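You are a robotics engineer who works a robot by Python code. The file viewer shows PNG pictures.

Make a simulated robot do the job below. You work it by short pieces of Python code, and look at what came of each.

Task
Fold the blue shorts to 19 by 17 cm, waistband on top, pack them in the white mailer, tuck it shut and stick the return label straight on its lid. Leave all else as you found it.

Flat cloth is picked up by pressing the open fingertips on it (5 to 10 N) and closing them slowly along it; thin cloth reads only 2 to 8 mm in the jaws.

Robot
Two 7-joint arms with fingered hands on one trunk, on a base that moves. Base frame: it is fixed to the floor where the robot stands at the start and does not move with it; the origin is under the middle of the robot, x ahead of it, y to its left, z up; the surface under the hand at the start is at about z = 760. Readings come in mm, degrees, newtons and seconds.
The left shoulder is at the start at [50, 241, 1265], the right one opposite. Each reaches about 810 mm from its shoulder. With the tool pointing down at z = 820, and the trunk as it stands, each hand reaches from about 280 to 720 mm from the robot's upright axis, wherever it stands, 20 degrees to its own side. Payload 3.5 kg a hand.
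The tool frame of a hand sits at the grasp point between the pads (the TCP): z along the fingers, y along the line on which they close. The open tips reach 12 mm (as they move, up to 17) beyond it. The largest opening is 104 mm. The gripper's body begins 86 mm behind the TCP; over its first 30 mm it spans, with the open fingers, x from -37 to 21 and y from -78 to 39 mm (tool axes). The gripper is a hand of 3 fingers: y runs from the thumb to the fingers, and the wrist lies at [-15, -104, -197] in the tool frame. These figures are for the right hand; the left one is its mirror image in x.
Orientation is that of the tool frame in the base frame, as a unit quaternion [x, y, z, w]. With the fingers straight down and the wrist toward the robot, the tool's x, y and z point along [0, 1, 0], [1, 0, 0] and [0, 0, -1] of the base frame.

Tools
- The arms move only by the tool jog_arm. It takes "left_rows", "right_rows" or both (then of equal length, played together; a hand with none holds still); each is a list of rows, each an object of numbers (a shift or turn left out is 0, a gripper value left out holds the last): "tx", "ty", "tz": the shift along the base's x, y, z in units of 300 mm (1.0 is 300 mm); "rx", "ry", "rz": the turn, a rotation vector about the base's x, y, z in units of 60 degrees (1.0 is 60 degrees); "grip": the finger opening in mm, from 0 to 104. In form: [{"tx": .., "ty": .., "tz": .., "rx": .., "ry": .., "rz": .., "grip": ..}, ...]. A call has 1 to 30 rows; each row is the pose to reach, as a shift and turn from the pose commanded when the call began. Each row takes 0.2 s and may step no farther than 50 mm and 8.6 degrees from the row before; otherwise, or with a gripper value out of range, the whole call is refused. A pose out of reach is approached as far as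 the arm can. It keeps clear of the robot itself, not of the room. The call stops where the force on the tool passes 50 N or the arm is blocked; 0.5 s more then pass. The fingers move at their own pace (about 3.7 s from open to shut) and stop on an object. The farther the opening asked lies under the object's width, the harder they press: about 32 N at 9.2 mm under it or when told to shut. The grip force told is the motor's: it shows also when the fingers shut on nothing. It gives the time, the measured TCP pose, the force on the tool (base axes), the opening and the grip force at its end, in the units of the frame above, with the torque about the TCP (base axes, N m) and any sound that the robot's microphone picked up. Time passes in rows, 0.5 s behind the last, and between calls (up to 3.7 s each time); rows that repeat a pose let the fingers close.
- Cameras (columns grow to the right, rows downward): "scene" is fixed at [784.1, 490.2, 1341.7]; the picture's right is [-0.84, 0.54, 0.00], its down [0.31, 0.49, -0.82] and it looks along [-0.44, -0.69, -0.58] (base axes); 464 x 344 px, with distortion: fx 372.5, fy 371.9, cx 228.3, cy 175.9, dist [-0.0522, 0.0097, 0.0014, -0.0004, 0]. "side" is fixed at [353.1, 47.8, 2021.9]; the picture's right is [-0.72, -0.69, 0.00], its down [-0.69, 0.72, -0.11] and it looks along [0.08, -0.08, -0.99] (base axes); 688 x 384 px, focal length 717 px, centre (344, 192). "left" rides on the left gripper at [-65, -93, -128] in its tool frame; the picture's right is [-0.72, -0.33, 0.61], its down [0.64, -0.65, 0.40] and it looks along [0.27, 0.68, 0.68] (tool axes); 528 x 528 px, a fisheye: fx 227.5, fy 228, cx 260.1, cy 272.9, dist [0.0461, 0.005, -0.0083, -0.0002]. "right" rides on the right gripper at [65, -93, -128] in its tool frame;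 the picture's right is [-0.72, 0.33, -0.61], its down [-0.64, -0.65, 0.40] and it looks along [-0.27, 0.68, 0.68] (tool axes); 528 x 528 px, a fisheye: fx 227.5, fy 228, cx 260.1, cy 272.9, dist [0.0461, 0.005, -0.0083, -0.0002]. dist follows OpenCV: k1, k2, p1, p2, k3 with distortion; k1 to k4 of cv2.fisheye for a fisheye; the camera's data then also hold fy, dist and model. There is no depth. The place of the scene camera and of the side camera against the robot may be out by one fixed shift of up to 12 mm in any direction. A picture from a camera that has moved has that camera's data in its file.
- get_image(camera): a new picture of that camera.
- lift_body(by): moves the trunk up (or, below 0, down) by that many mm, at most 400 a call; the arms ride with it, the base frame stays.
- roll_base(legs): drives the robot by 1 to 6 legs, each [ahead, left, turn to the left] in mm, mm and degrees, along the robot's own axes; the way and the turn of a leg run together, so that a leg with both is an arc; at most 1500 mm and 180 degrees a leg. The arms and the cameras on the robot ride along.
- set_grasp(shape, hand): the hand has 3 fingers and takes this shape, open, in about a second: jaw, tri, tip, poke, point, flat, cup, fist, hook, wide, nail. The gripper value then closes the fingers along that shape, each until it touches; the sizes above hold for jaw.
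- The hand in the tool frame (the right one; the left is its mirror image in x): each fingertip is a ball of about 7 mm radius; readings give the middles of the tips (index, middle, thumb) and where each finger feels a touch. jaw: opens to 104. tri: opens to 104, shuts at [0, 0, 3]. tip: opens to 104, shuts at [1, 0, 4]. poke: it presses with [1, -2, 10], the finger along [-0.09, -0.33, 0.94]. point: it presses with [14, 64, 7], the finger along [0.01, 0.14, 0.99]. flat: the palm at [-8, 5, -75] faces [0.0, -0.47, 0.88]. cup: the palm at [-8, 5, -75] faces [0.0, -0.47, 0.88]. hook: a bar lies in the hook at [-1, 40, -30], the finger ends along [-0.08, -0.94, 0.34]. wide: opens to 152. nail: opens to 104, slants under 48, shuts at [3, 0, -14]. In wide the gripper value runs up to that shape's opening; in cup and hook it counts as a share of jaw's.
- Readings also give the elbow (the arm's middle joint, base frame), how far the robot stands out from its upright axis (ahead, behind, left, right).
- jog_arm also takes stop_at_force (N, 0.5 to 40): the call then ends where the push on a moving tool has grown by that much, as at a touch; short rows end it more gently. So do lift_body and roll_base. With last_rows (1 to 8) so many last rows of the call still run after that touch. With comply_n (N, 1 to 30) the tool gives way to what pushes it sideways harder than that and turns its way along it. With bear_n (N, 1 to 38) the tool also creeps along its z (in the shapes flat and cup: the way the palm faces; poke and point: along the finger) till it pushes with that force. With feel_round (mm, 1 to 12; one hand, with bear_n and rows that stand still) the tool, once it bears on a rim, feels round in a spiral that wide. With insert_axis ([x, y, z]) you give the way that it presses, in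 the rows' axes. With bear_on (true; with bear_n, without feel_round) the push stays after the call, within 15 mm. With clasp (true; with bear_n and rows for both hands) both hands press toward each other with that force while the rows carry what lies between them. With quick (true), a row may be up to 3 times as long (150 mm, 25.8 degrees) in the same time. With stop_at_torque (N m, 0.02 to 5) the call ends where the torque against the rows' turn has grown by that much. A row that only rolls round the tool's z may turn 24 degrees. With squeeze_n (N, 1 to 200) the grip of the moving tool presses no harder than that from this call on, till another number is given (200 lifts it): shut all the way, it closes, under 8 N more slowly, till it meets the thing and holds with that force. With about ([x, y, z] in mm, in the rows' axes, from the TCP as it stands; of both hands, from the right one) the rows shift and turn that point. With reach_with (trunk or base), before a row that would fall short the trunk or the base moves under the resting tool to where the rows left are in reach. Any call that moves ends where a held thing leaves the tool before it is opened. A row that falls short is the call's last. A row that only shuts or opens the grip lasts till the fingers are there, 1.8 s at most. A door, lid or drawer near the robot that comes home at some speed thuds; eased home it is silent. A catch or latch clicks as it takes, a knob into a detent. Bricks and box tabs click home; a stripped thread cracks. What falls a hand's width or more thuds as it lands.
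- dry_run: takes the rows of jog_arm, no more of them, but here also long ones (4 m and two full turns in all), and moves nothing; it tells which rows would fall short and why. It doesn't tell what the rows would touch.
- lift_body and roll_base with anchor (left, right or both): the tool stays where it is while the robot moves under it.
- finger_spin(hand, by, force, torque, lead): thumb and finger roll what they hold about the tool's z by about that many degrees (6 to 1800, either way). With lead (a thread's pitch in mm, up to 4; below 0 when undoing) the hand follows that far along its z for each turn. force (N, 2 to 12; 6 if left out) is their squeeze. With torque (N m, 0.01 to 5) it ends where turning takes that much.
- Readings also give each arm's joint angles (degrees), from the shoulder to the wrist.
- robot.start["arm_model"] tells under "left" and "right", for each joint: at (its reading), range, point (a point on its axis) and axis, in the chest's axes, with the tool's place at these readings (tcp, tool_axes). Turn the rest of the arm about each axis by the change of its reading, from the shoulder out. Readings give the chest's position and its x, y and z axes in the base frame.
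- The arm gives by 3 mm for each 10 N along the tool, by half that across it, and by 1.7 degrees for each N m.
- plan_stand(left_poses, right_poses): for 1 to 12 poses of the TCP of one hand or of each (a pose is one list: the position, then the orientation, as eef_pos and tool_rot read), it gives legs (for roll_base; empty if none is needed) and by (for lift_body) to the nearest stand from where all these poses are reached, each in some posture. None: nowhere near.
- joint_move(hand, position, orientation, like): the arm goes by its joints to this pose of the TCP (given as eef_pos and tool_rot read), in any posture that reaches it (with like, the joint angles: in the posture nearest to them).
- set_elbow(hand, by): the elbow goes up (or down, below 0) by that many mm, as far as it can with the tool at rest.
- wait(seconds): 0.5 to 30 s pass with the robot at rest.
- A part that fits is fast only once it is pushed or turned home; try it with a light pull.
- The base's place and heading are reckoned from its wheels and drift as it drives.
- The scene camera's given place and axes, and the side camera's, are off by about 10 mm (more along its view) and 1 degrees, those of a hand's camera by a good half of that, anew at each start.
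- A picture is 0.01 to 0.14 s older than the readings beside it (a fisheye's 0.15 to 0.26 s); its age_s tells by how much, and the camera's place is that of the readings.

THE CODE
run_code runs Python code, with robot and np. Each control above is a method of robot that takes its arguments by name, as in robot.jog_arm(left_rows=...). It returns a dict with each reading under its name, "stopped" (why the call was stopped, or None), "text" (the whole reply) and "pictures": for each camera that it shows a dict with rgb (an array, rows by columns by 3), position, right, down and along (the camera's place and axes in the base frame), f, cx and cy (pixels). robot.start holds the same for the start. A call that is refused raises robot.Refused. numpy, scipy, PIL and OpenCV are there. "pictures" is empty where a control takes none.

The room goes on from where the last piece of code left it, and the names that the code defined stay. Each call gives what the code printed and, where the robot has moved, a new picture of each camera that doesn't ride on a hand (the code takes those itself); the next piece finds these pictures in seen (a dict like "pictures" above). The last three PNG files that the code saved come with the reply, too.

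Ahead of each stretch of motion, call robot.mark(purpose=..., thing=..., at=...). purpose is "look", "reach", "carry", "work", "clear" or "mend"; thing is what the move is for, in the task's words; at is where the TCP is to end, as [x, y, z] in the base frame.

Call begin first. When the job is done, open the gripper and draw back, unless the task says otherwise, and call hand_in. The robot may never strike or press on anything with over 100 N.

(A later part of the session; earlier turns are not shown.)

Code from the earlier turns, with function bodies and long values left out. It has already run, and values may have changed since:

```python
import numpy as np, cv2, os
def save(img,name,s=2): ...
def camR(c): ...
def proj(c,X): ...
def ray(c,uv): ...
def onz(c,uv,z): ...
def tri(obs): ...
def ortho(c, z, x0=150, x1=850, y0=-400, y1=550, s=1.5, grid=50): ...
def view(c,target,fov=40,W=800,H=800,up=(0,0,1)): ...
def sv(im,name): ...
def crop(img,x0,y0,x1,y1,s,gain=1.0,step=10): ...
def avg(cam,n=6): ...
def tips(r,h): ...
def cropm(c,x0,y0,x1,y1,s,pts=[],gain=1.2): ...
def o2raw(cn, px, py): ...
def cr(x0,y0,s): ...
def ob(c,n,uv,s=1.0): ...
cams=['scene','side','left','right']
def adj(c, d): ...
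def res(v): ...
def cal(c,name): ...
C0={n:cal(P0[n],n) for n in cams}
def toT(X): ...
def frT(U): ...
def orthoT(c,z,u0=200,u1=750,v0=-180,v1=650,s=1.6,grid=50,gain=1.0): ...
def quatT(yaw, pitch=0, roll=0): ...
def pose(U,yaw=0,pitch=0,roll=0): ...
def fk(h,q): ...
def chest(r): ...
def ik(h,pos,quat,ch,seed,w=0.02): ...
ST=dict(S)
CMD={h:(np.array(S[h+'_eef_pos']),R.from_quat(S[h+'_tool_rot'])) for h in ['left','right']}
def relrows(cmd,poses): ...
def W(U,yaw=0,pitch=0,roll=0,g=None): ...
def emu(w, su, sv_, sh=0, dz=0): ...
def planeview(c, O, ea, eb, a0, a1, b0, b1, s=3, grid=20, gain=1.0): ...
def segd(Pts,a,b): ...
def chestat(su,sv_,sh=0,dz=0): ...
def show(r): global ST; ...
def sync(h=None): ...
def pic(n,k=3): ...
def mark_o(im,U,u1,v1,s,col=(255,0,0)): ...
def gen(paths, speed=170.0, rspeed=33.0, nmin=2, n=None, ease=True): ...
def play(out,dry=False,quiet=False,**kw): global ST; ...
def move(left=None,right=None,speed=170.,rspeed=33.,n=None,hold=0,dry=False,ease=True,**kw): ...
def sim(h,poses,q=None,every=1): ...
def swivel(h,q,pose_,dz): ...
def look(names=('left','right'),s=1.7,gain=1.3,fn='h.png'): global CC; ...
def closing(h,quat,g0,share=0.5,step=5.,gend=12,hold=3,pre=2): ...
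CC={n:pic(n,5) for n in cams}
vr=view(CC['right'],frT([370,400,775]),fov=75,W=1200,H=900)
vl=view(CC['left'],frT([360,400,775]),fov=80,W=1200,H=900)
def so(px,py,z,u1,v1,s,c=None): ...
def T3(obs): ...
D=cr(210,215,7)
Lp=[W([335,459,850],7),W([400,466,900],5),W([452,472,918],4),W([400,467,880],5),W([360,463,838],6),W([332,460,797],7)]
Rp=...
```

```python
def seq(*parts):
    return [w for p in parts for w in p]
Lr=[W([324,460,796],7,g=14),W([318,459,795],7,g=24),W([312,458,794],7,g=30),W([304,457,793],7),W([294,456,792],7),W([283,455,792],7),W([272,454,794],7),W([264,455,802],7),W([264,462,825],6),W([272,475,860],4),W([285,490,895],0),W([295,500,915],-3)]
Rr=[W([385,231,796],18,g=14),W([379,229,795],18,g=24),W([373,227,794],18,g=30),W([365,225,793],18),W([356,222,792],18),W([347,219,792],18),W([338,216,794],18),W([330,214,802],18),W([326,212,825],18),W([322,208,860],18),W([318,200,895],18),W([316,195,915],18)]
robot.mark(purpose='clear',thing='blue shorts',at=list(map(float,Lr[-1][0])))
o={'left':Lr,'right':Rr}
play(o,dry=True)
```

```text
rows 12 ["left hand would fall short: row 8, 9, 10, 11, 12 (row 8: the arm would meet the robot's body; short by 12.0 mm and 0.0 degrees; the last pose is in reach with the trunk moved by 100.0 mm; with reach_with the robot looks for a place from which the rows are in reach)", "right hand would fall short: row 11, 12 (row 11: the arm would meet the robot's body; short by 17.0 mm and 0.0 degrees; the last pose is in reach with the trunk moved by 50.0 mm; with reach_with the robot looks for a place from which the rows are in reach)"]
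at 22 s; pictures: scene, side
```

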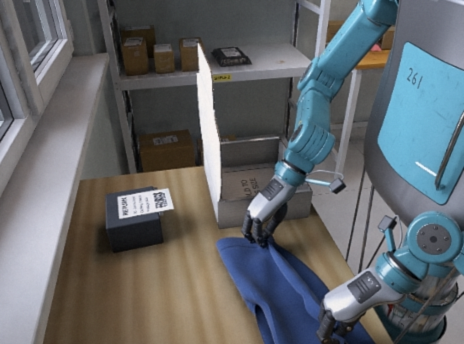

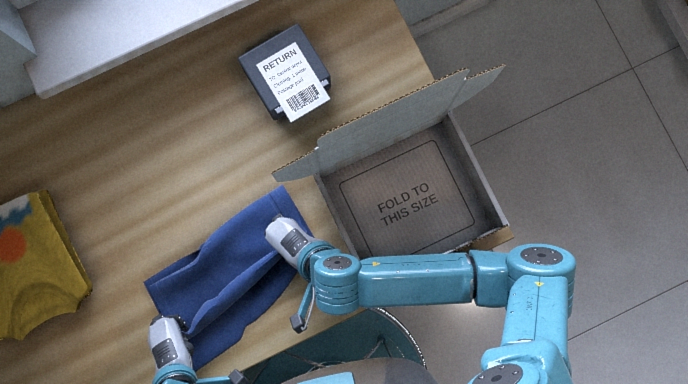

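```python
Lr=[W([324,460,796],7,g=14),W([318,459,795],7,g=24),W([312,458,794],7,g=30),W([304,457,793],7,-1),W([294,456,792],7,-3),W([283,455,792],7,-6),W([272,454,794],7,-9),W([265,455,803],5,-12),W([268,462,825],0,-13),W([285,475,860],-7,-12),W([310,490,890],-14,-10),W([330,500,905],-21,-8)]
Rr=[W([385,231,796],18,g=14),W([379,229,795],18,g=24),W([373,227,794],18,g=30),W([365,225,793],18,-1),W([356,222,792],18,-2),W([347,219,792],18,-4),W([338,216,794],18,-6),W([331,214,804],18,-8),W([328,210,835],18,-9),W([330,195,875],18,-9),W([335,160,905],18,-8),W([340,120,920],18,-7)]
o={'left':Lr,'right':Rr}
t=robot.dry_run(**{h+'_rows':relrows(CMD[h],o[h]) for h in o})['text']; print(t.split('\n')[0])
if t.startswith('every'):
    r=play(o); look()
    sv(orthoT(CC['side'],770,220,600,140,600,2.2,gain=1.2),'a.png')
```

```text
left hand would fall short: row 11, 12 (row 11: joint 4 at its end (1 is at the shoulder); short by 32.0 mm and 5.0 degrees; the last pose is in reach with the trunk moved by 50.0 mm; with reach_with the robot looks for a place from which the rows are in reach)
at 22 s; pictures: scene, side
```

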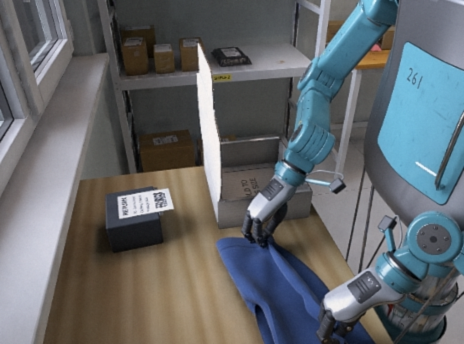

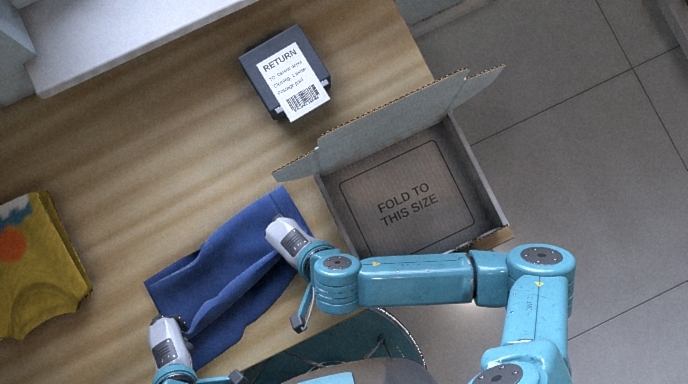

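```python
Lr[-3:]=[W([282,470,848],-7,-12),W([308,478,864],-14,-10),W([335,482,872],-21,-8)]
o={'left':Lr,'right':Rr}
t=robot.dry_run(**{h+'_rows':relrows(CMD[h],o[h]) for h in o})['text']; print(t.split('\n')[0])
if t.startswith('every'):
    r=play(o); look()
    sv(orthoT(CC['side'],770,220,600,140,600,2.2,gain=1.2),'a.png')
```

```text
right hand would fall short: row 11, 12 (row 11: joint 4 at its end (1 is at the shoulder); short by 5.0 mm and 0.0 degrees; the last pose is in reach with the trunk moved by 50.0 mm; with reach_with the robot looks for a place from which the rows are in reach)
at 22 s; pictures: scene, side
```

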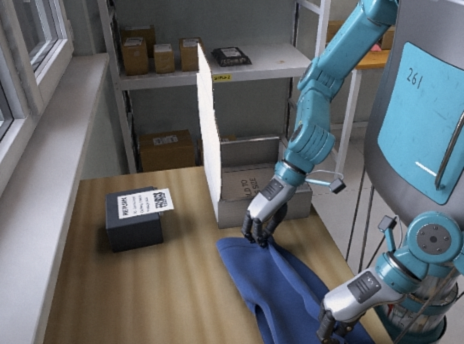

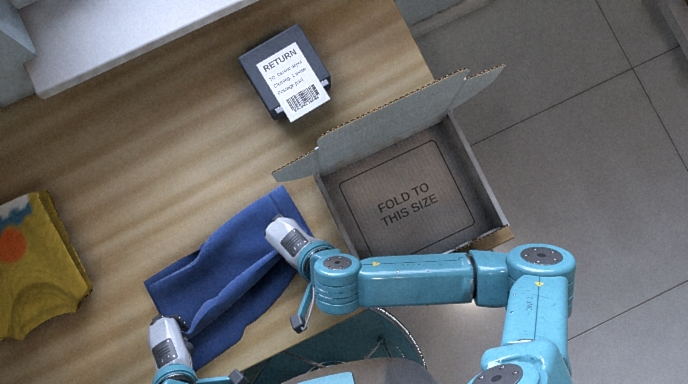

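```python
Rr[-3:]=[W([334,198,872],17,-7),W([345,163,895],14,-4),W([355,120,902],10,0)]
o={'left':Lr,'right':Rr}
def dry(o):
    t=robot.dry_run(**{h+'_rows':relrows(CMD[h],o[h]) for h in o})['text']
    ok=t.startswith('every')
    if not ok: print([x for x in t.split('\n') if 'fingertips' not in x])
    return ok
if dry(o):
    r=play(o); look()
    sv(orthoT(CC['side'],770,220,600,140,600,2.2,gain=1.2),'a.png')
```

```text
['right hand would fall short: row 12 (row 12: joint 4 at its end (1 is at the shoulder); short by 22.0 mm and 3.0 degrees; the last pose is in reach with the trunk moved by 50.0 mm; with reach_with the robot looks for a place from which the rows are in reach)']
at 22 s; pictures: scene, side
```

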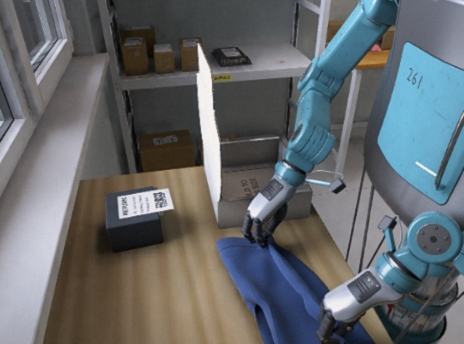

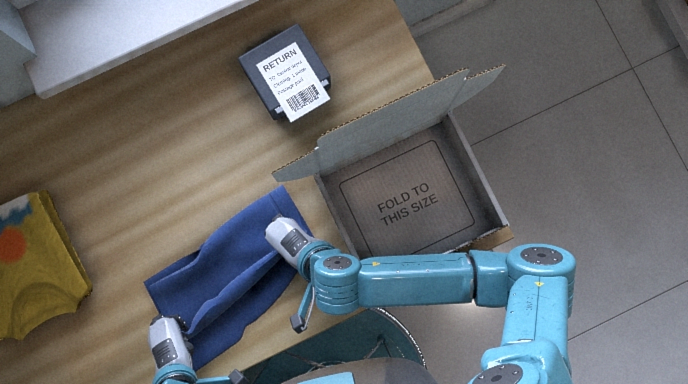

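```python
Rr[-3:]=[W([336,198,870],17,-7),W([355,165,888],14,-4),W([378,125,890],10,0)]
o={'left':Lr,'right':Rr}
if dry(o):
    r=play(o); look()
    sv(orthoT(CC['side'],770,220,600,140,600,2.2,gain=1.2),'a.png')
```

```text
t 25.0 stopped: None base [166.1, 286.7, -21.8] chest [191.5, 273.6, 1265.7]
left T [334.3 484.2 867.9] y [0.93, -0.35, -0.15] z [-0.13, 0.06, -0.99] F [-0.7 -0.3  0.7] gap 30.0 gf 0.1 el [ 104.5  741.  1018. ]
    q [-1.4, 39.1, -36.4, 140.5, 10.9, -84.1, 33.1] tips [[-5.5, 22.2, 4.1], [10.6, 21.3, 4.4], [0.2, -22.7, 3.0]]
right T [377.  122.9 886.5] y [0.98, 0.18, -0.01] z [-0.01, -0.01, -1.0] F [-0.7  0.1 -0.2] gap 28.7 gf 0.0 el [ 146.3 -156.1 1085. ]
    q [15.9, 56.4, -51.7, 139.6, 10.4, -74.2, 58.4] tips [[6.8, 22.9, 3.8], [-11.2, 21.9, 3.7], [-0.2, -22.9, 3.3]]
  * left joints allow a turn about the tool's z of [260.0, -70.0]
  * right joints allow a turn about the tool's z of [70.0, -280.0]
at 25 s; pictures: scene, side, h.png, a.png
```

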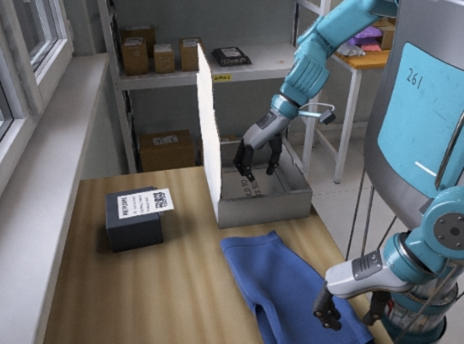

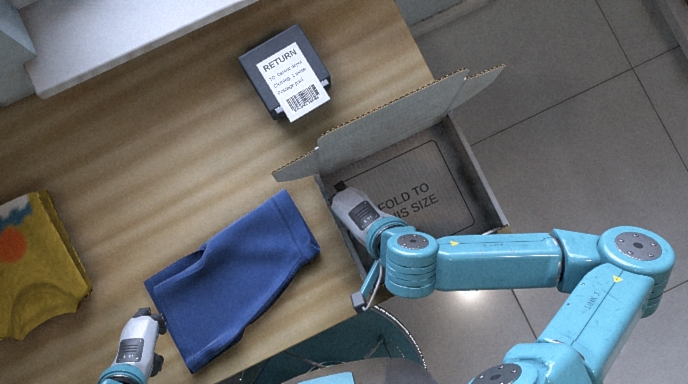

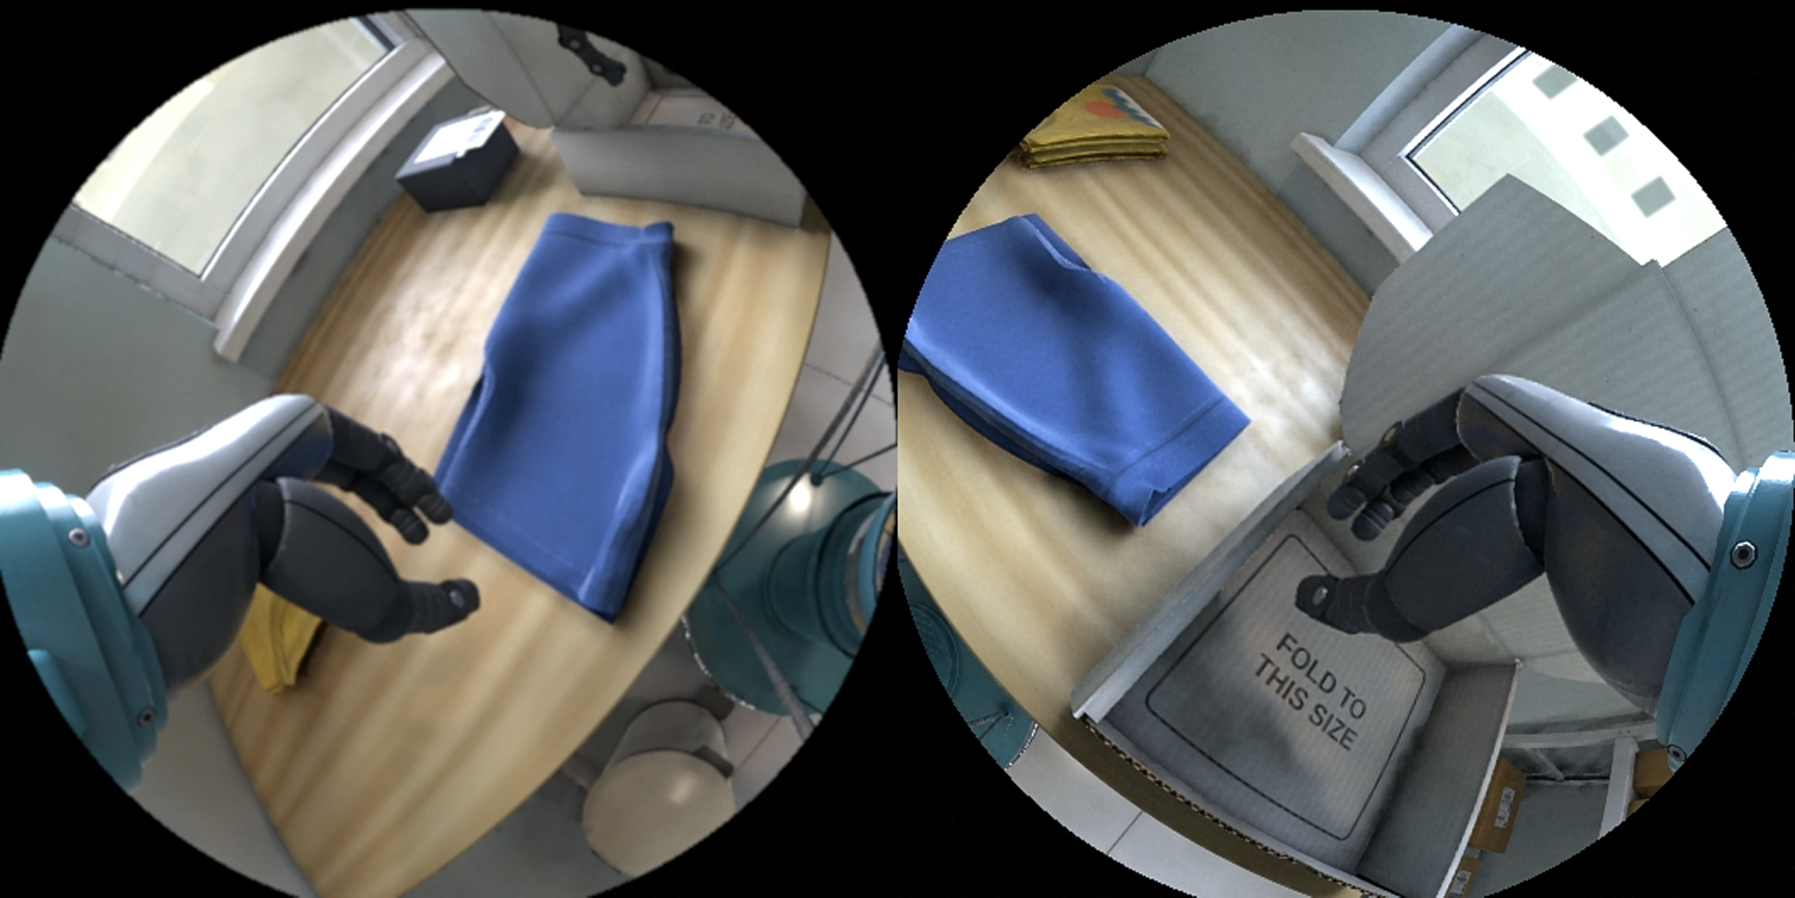

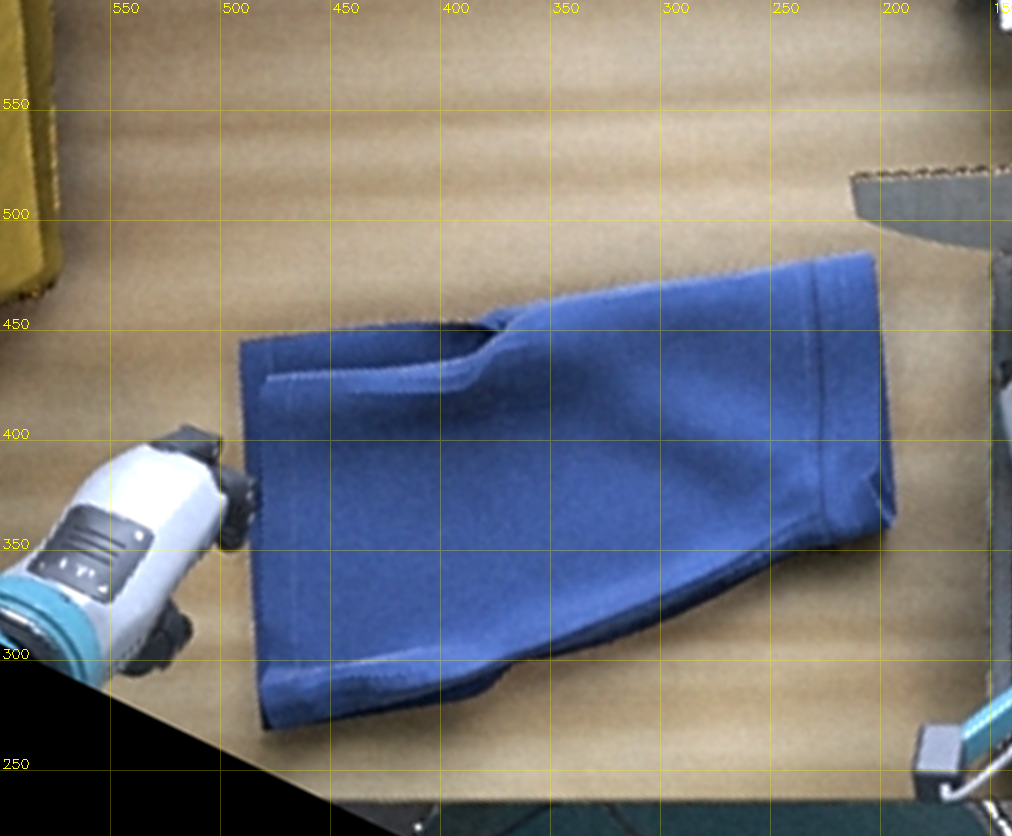

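```python
CC={n:pic(n,5) for n in cams}
def vw(n,U,fov,gain=1.5,W_=900,H_=700):
    v=view(CC[n],frT(U),fov=fov,W=W_,H=H_); v['rgb']=np.clip(v['rgb']*float(gain),0,255).astype(np.uint8); return v
v1=vw('right',[410,230,770],50); v2=vw('left',[340,400,770],70)
sv(np.hstack([v1['rgb'],v2['rgb']]),'a.png')
sv(crop(CC['scene']['rgb'],210,215,400,344,7,1.5),'b.png')
```

```text
at 25 s; pictures: a.png, b.png
```

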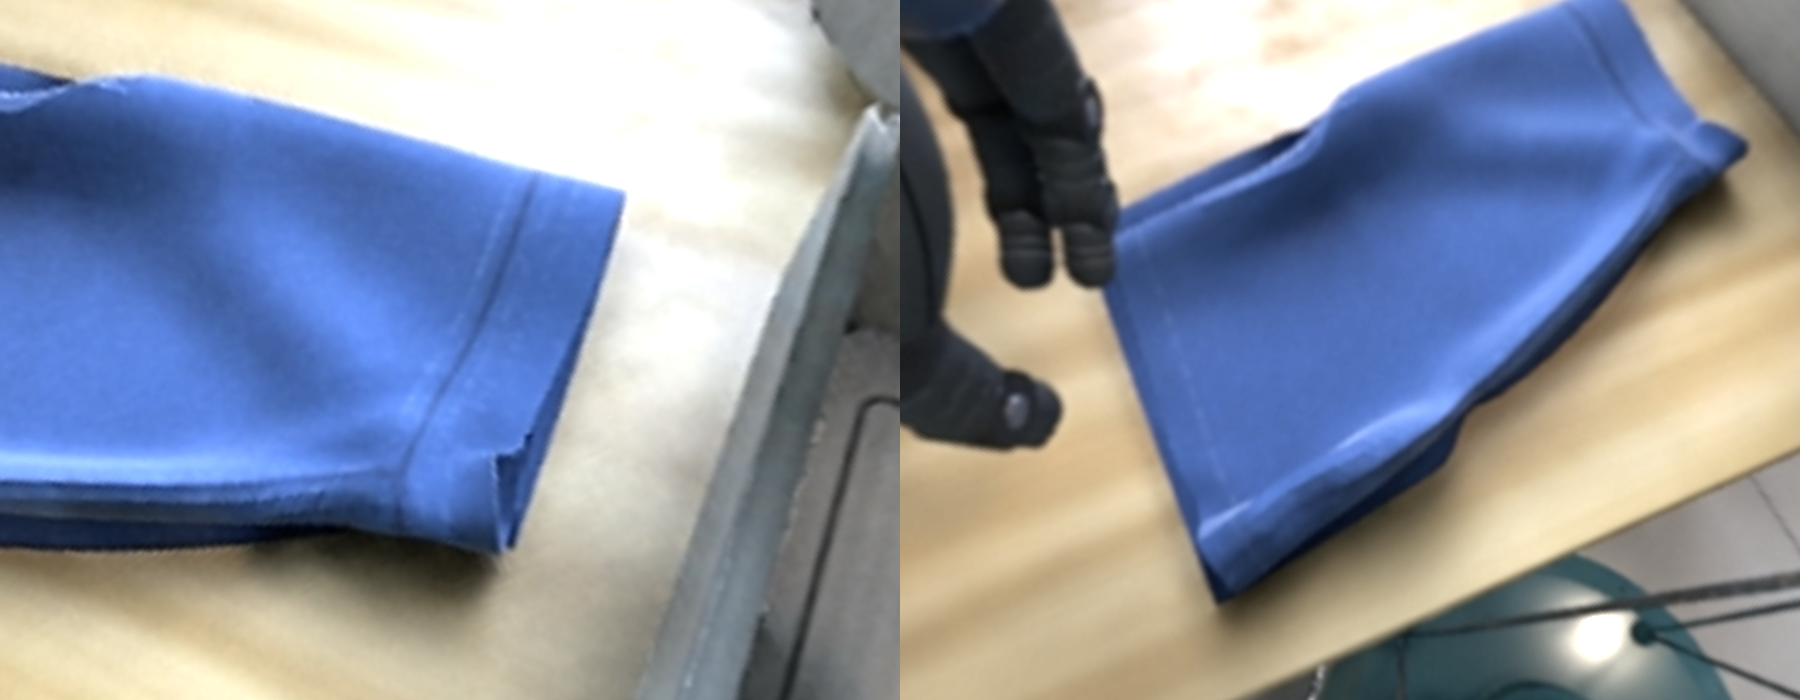

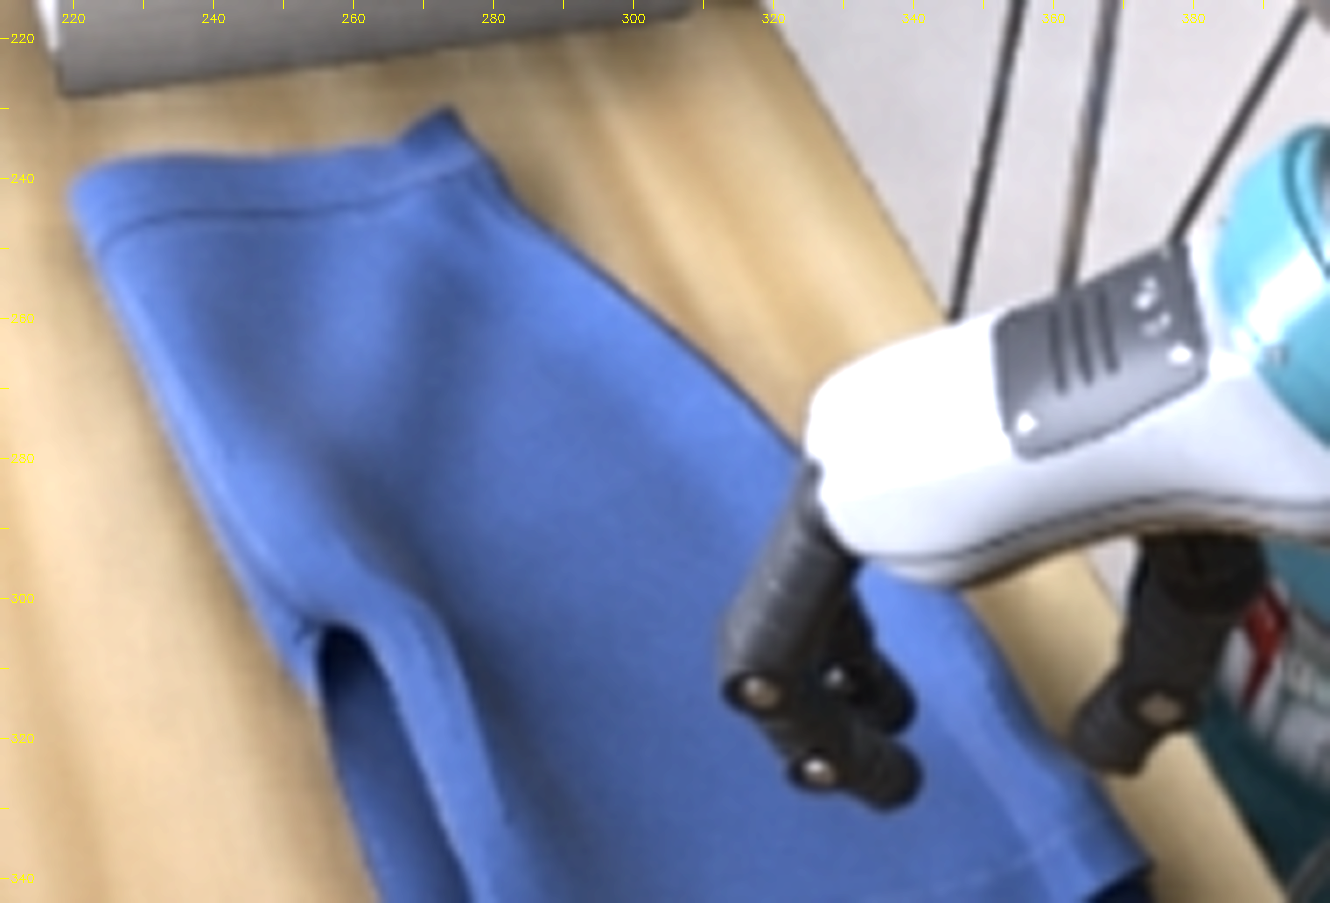

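```python
c=C0['left']; d=toT(ray(c,(36,231))[0]); p=toT(c['position']); print(d,p)
for vv in [1100]:
    X=p+d*(vv-p[1])/d[1]; print(X)
sv(planeview(c,[0,1100,0],[1,0,0],[0,0,1],int(X[0]-230),int(X[0]+100),int(X[2]-170),int(X[2]+150),3,gain=1.9),'a.png')
for n in ['left','right']: print(n,proj(CC[n],frT(X)),proj(CC[n],frT(X-[200,0,0])))
```

```text
[0.5 0.9 0.2] [ 228.6  191.1 1117.1]
[ 739.5 1100.  1293.3]
left [-58.8 378.6] [227760.1    438.4]
right [227760.1    -81.7] [227760.1    -82.1]
at 25 s; pictures: a.png
```

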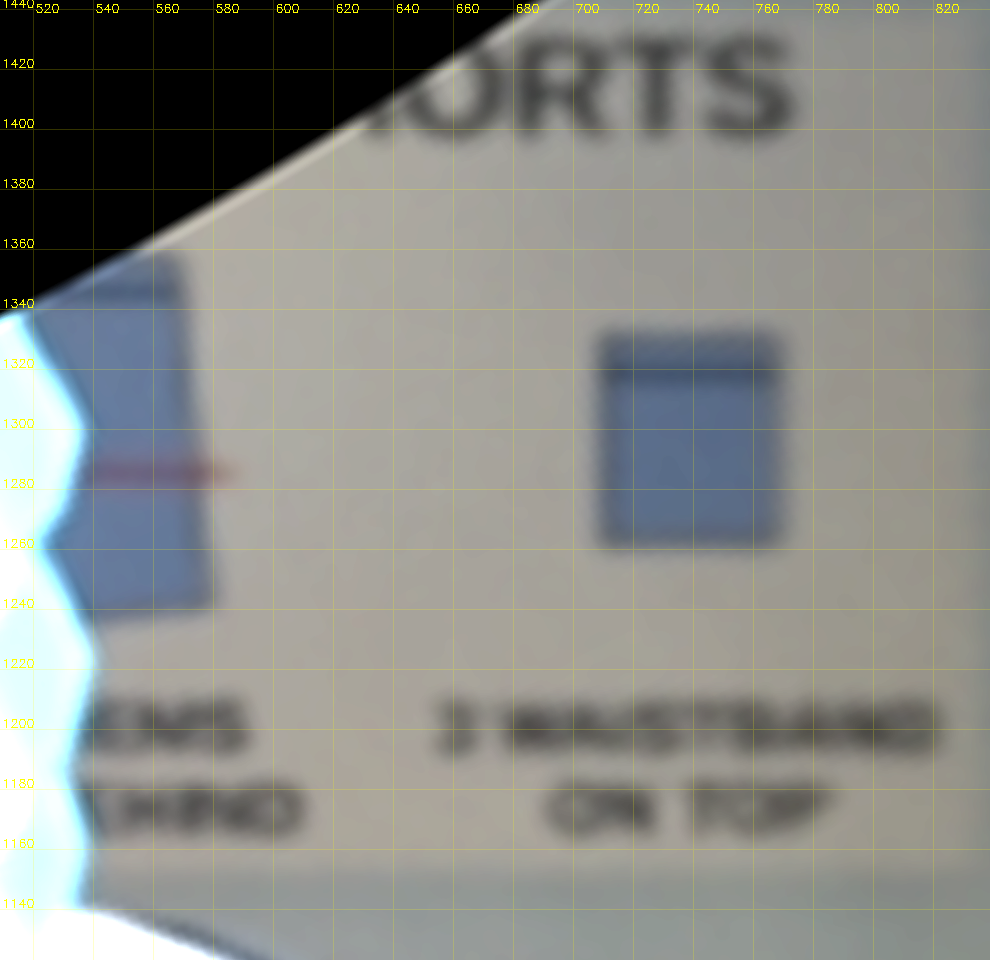

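```python
robot.mark(purpose='reach',thing='blue shorts',at=list(map(float,frT([420,214,776]))))
Lp=[W([385,370,865],-52,-7,g=46),W([416,240,838],-80,-6),W([420,214,793],-85,-6)]
Rp=[W([378,85,890],8),W([378,55,892],5),W([378,50,892],5)]
o=gen({'left':Lp,'right':Rp},speed=160)
if dry(o):
    r=play(o); look()
    im=orthoT(CC['left'],768,330,520,120,320,4,grid=20,gain=1.3)
    for t in tips(ST,'left'): mark_o(im,toT(t),520,320,4)
    sv(im,'a.png')
```

```text
t 28.0 stopped: None base [166.1, 286.7, -21.8] chest [191.3, 273.8, 1266.7]
left T [418.4 216.1 788.2] y [0.09, -0.99, -0.11] z [-0.0, 0.11, -0.99] F [-0.3  0.5  0.8] gap 44.7 gf 0.1 el [ 274.2  535.  1016. ]
    q [36.6, -0.2, -62.8, 75.3, 41.2, -63.1, -27.7] tips [[-5.4, 29.4, 4.3], [11.8, 29.9, 4.0], [-0.2, -30.9, 2.8]]
right T [377.2  47.8 887.8] y [1.0, 0.09, -0.01] z [-0.01, -0.01, -1.0] F [-0.1 -0.  -0.2] gap 28.7 gf 0.1 el [ 123.2 -199.2 1157. ]
    q [10.7, 72.6, -46.8, 138.6, 13.6, -61.1, 66.7] tips [[6.8, 22.9, 3.8], [-11.2, 21.9, 3.7], [-0.2, -22.9, 3.3]]
  * left joints allow a turn about the tool's z of [50.0, -50.0]
  * right joints allow a turn about the tool's z of [50.0, -270.0]
at 28 s; pictures: scene, side, h.png, a.png
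```

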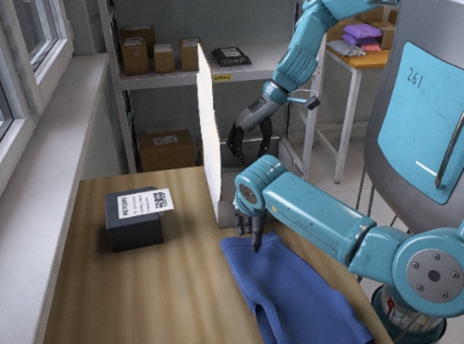

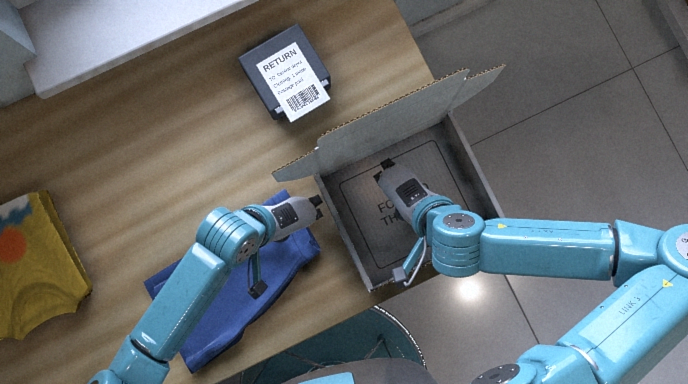

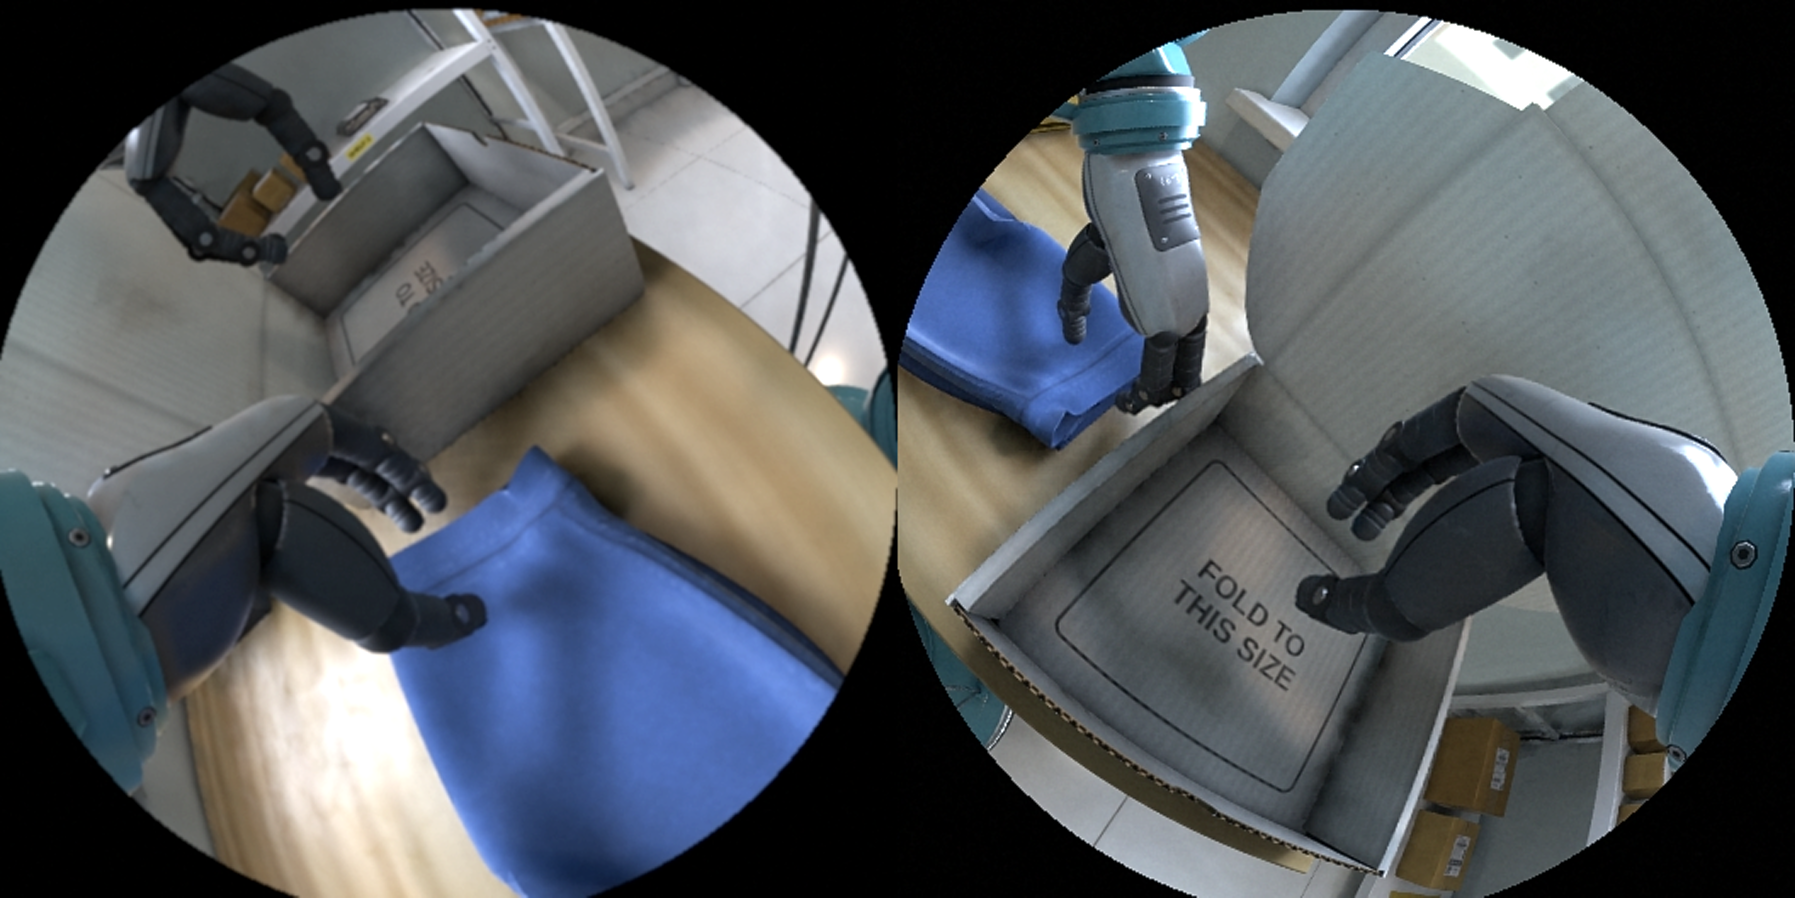

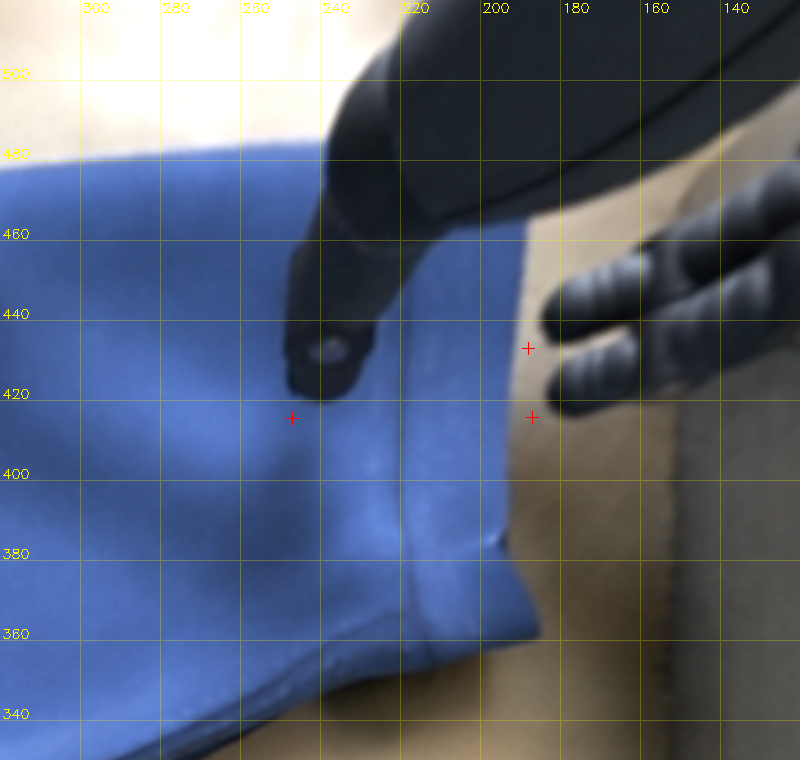

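```python
sync()
o=gen({'left':[W([420,213.5,779],-85,-6)]},n=2)
o['left']+=[o['left'][-1]]*4
r=play(o,bear_n=7)
look()
```

```text
t 29.7 stopped: None base [166.1, 286.7, -21.8] chest [191.0, 274.0, 1266.8]
left T [419.4 212.4 775. ] y [0.08, -0.99, -0.09] z [-0.01, 0.09, -1.0] F [-1.6  0.9  7.9] gap 45.4 gf 0.0 el [ 273.2  529.3 1016. ]
    q [36.5, -1.2, -62.6, 70.9, 43.2, -60.2, -31.1] tips [[-5.9, 28.9, 3.6], [10.7, 31.4, 3.8], [-0.2, -30.9, 2.8]]
right T [376.6  48.  888. ] y [1.0, 0.09, -0.01] z [-0.01, -0.01, -1.0] F [ 0.1 -0.5 -0.2] gap 28.7 gf 0.0 el [ 123.2 -199.2 1157. ]
    q [10.7, 72.6, -46.8, 138.6, 13.5, -61.2, 66.8] tips [[6.8, 22.9, 3.8], [-11.2, 21.9, 3.7], [-0.2, -22.9, 3.3]]
  * left_mean force [-0.82, 1.27, 7.43]
  * left_touch [[-8.7, 30.4, 12.1], None, None]
  * right_mean force [-0.11, -0.07, -0.17]
  * left joints allow a turn about the tool's z of [40.0, -40.0]
  synced left 4.2
at 30 s; pictures: scene, side, h.png
```

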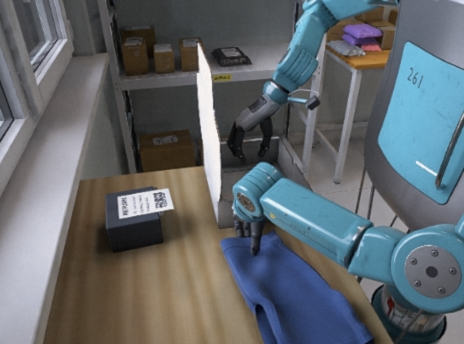

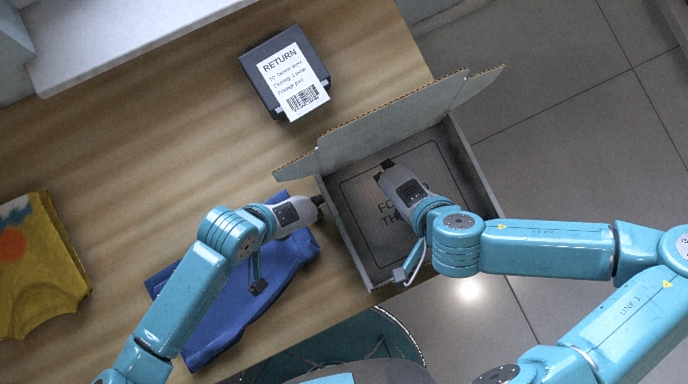

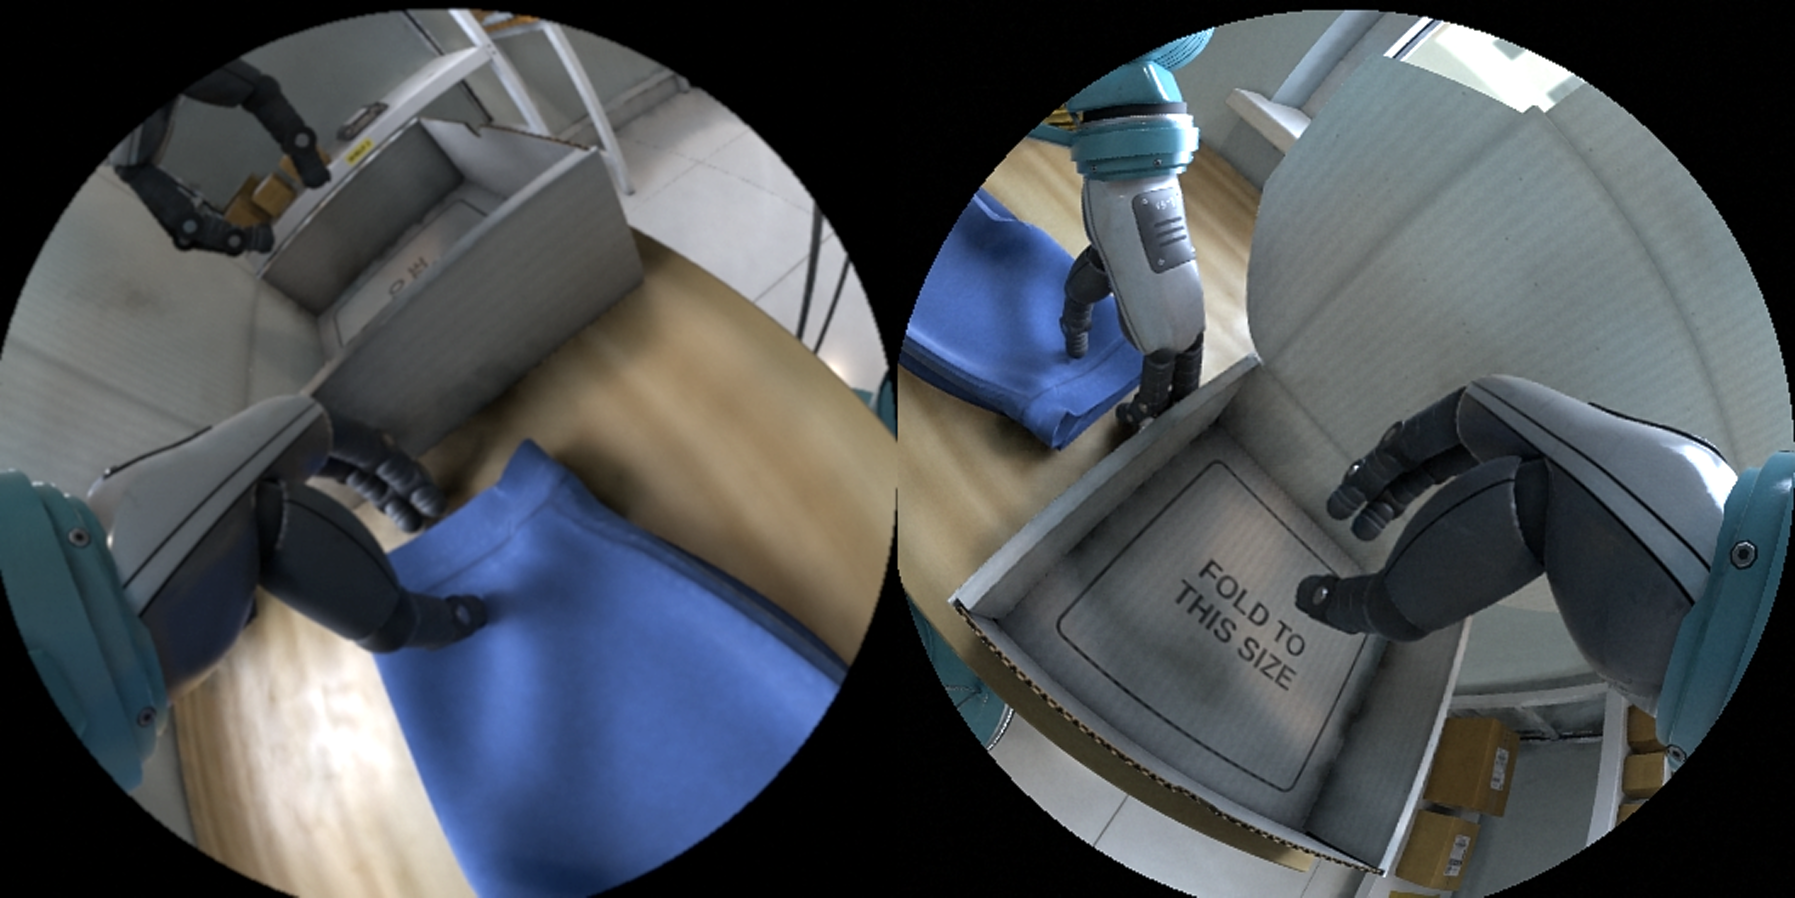

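```python
robot.mark(purpose='work',thing='blue shorts',at=list(map(float,frT([418,238,772]))))
o={'left':closing('left',quatT(-85,-1.5),46,share=.6,step=4.,gend=14)}
r=play(o,bear_n=7)
look()
```

```text
t 32.9 stopped: None base [166.1, 286.7, -21.8] chest [191.1, 273.7, 1266.7]
left T [418.6 236.1 772.7] y [0.09, -1.0, -0.03] z [0.0, 0.03, -1.0] F [-0.1 -0.9  6.4] gap 6.9 gf 32.4 el [ 262.9  561.7 1006. ]
    q [33.6, 4.7, -61.1, 77.3, 45.1, -57.7, -33.1] tips [[-7.2, 9.4, 3.7], [12.1, 9.2, 1.7], [0.1, -0.9, -0.8]]
right T [376.8  47.9 888. ] y [1.0, 0.09, -0.01] z [-0.01, -0.01, -1.0] F [ 0.1 -0.4 -0.3] gap 28.7 gf 0.1 el [ 123.2 -199.2 1158. ]
    q [10.7, 72.6, -46.8, 138.6, 13.5, -61.2, 66.8] tips [[6.8, 22.9, 3.8], [-11.2, 21.9, 3.7], [-0.2, -22.9, 3.3]]
  * left_mean force [-0.88, -1.1, 6.21]
  * right_mean force [-0.06, -0.31, -0.26]
  * left joints allow a turn about the tool's z of [60.0, -50.0]
  synced left 2.6
at 33 s; pictures: scene, side, h.png
```

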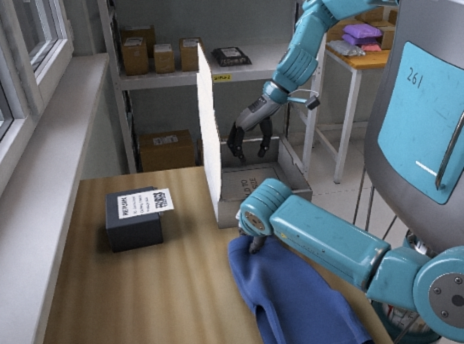

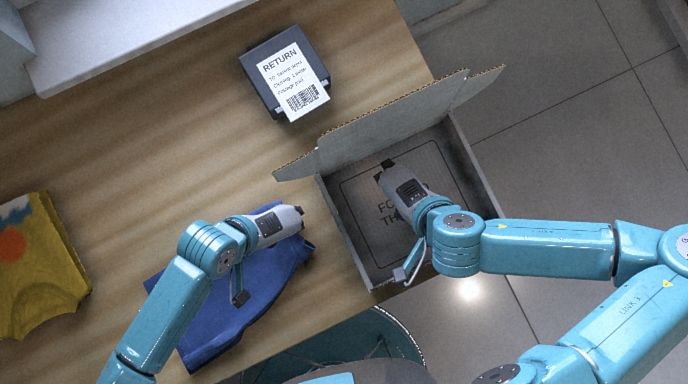

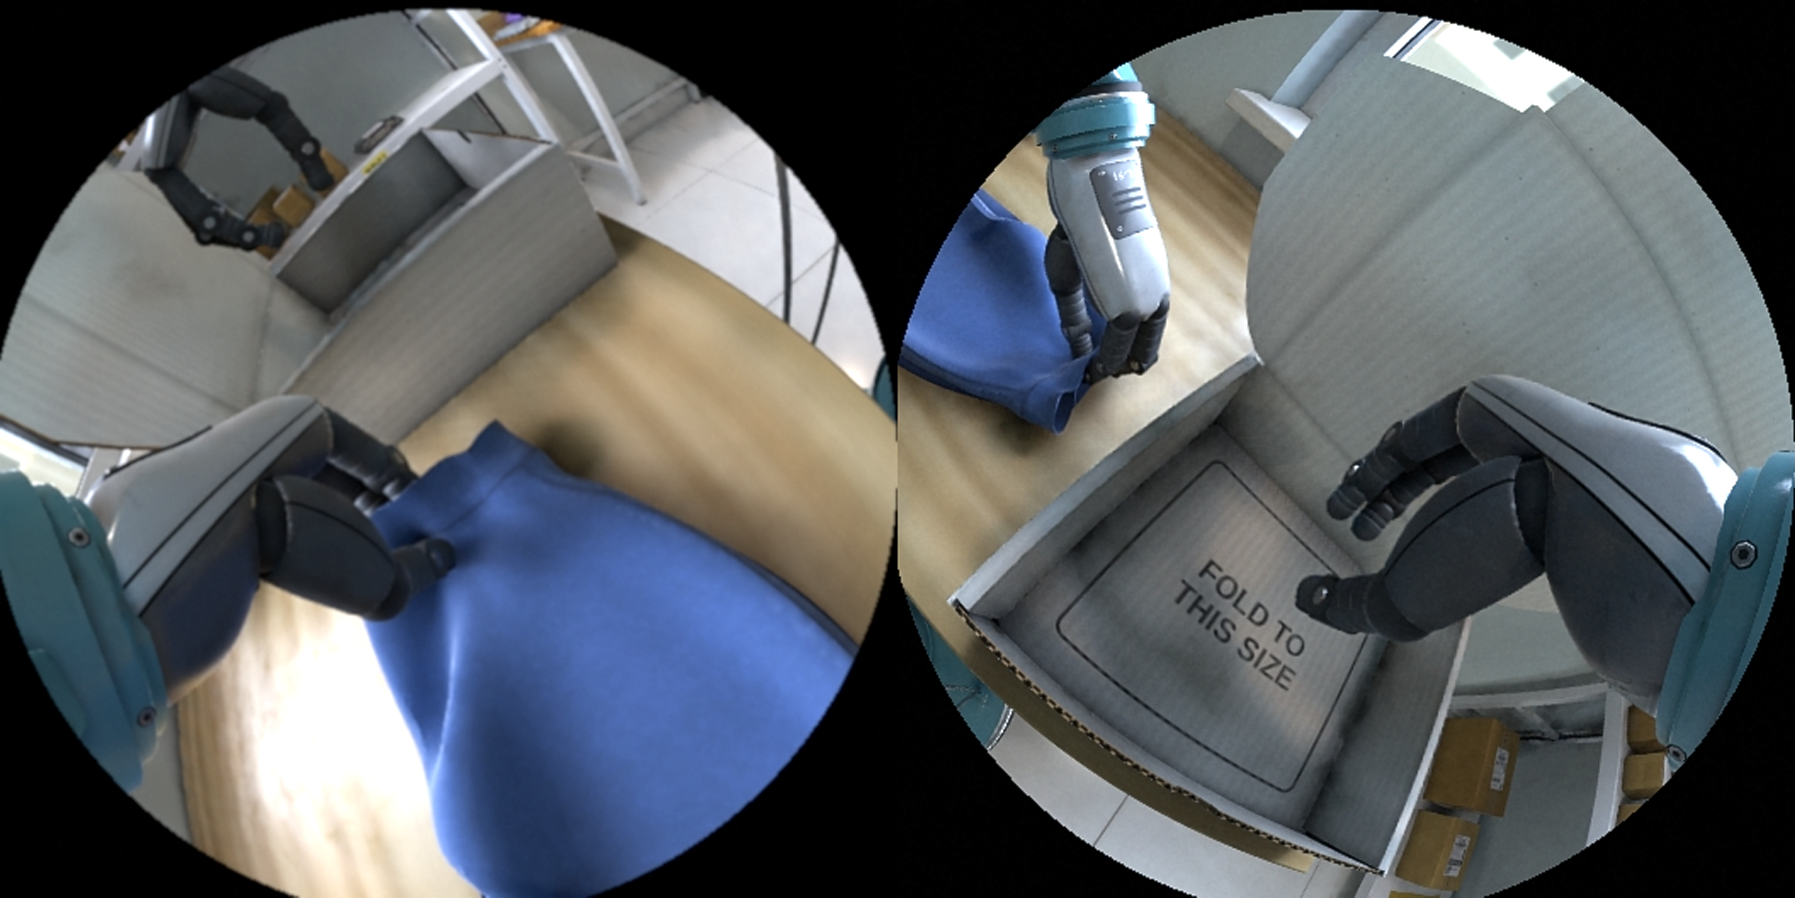

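```python
ph=np.radians(5)
def SN(s,n,z): return [n*np.cos(ph)-s*np.sin(ph), n*np.sin(ph)+s*np.cos(ph), z]
def toSN(U): return np.array([-U[0]*np.sin(ph)+U[1]*np.cos(ph),U[0]*np.cos(ph)+U[1]*np.sin(ph),U[2]])
print(toSN(toT(ST['left_eef_pos'])))
Lp=[W(SN(208,437,817),-85,-3),W(SN(245,437,868),-85,2),W(SN(290,437,893),-85,8),W(SN(345,437,900),-85,16)]
robot.mark(purpose='work',thing='blue shorts',at=list(map(float,frT(SN(462,437,802)))))
o=gen({'left':Lp},speed=110)
if dry(o):
    r=play(o); look()
    sv(orthoT(CC['side'],770,220,600,140,600,2.2,gain=1.2),'a.png')
```

```text
[198.7 437.6 772.7]
t 35.6 stopped: None base [166.1, 286.6, -21.8] chest [191.4, 273.4, 1266.7]
left T [405.2 384.1 897.2] y [0.09, -0.96, 0.27] z [0.02, -0.27, -0.96] F [ 0.3 -1.3  0.1] gap 3.1 gf 32.0 el [ 207.1  733.1 1035. ]
    q [23.2, 38.1, -41.4, 113.6, 75.1, -57.9, -43.8] tips [[-7.1, 9.2, 3.5], [10.7, 8.2, 3.1], [0.2, -0.7, -0.1]]
right T [377.   47.6 887.9] y [1.0, 0.09, -0.01] z [-0.01, -0.01, -1.0] F [-0.3  0.3 -0.2] gap 28.7 gf 0.1 el [ 123.2 -199.2 1158. ]
    q [10.7, 72.6, -46.8, 138.6, 13.5, -61.2, 66.8] tips [[6.8, 22.9, 3.8], [-11.2, 21.9, 3.7], [-0.2, -22.9, 3.3]]
  * left joints allow a turn about the tool's z of [240.0, -100.0]
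at 36 s; pictures: scene, side, h.png, a.png
```

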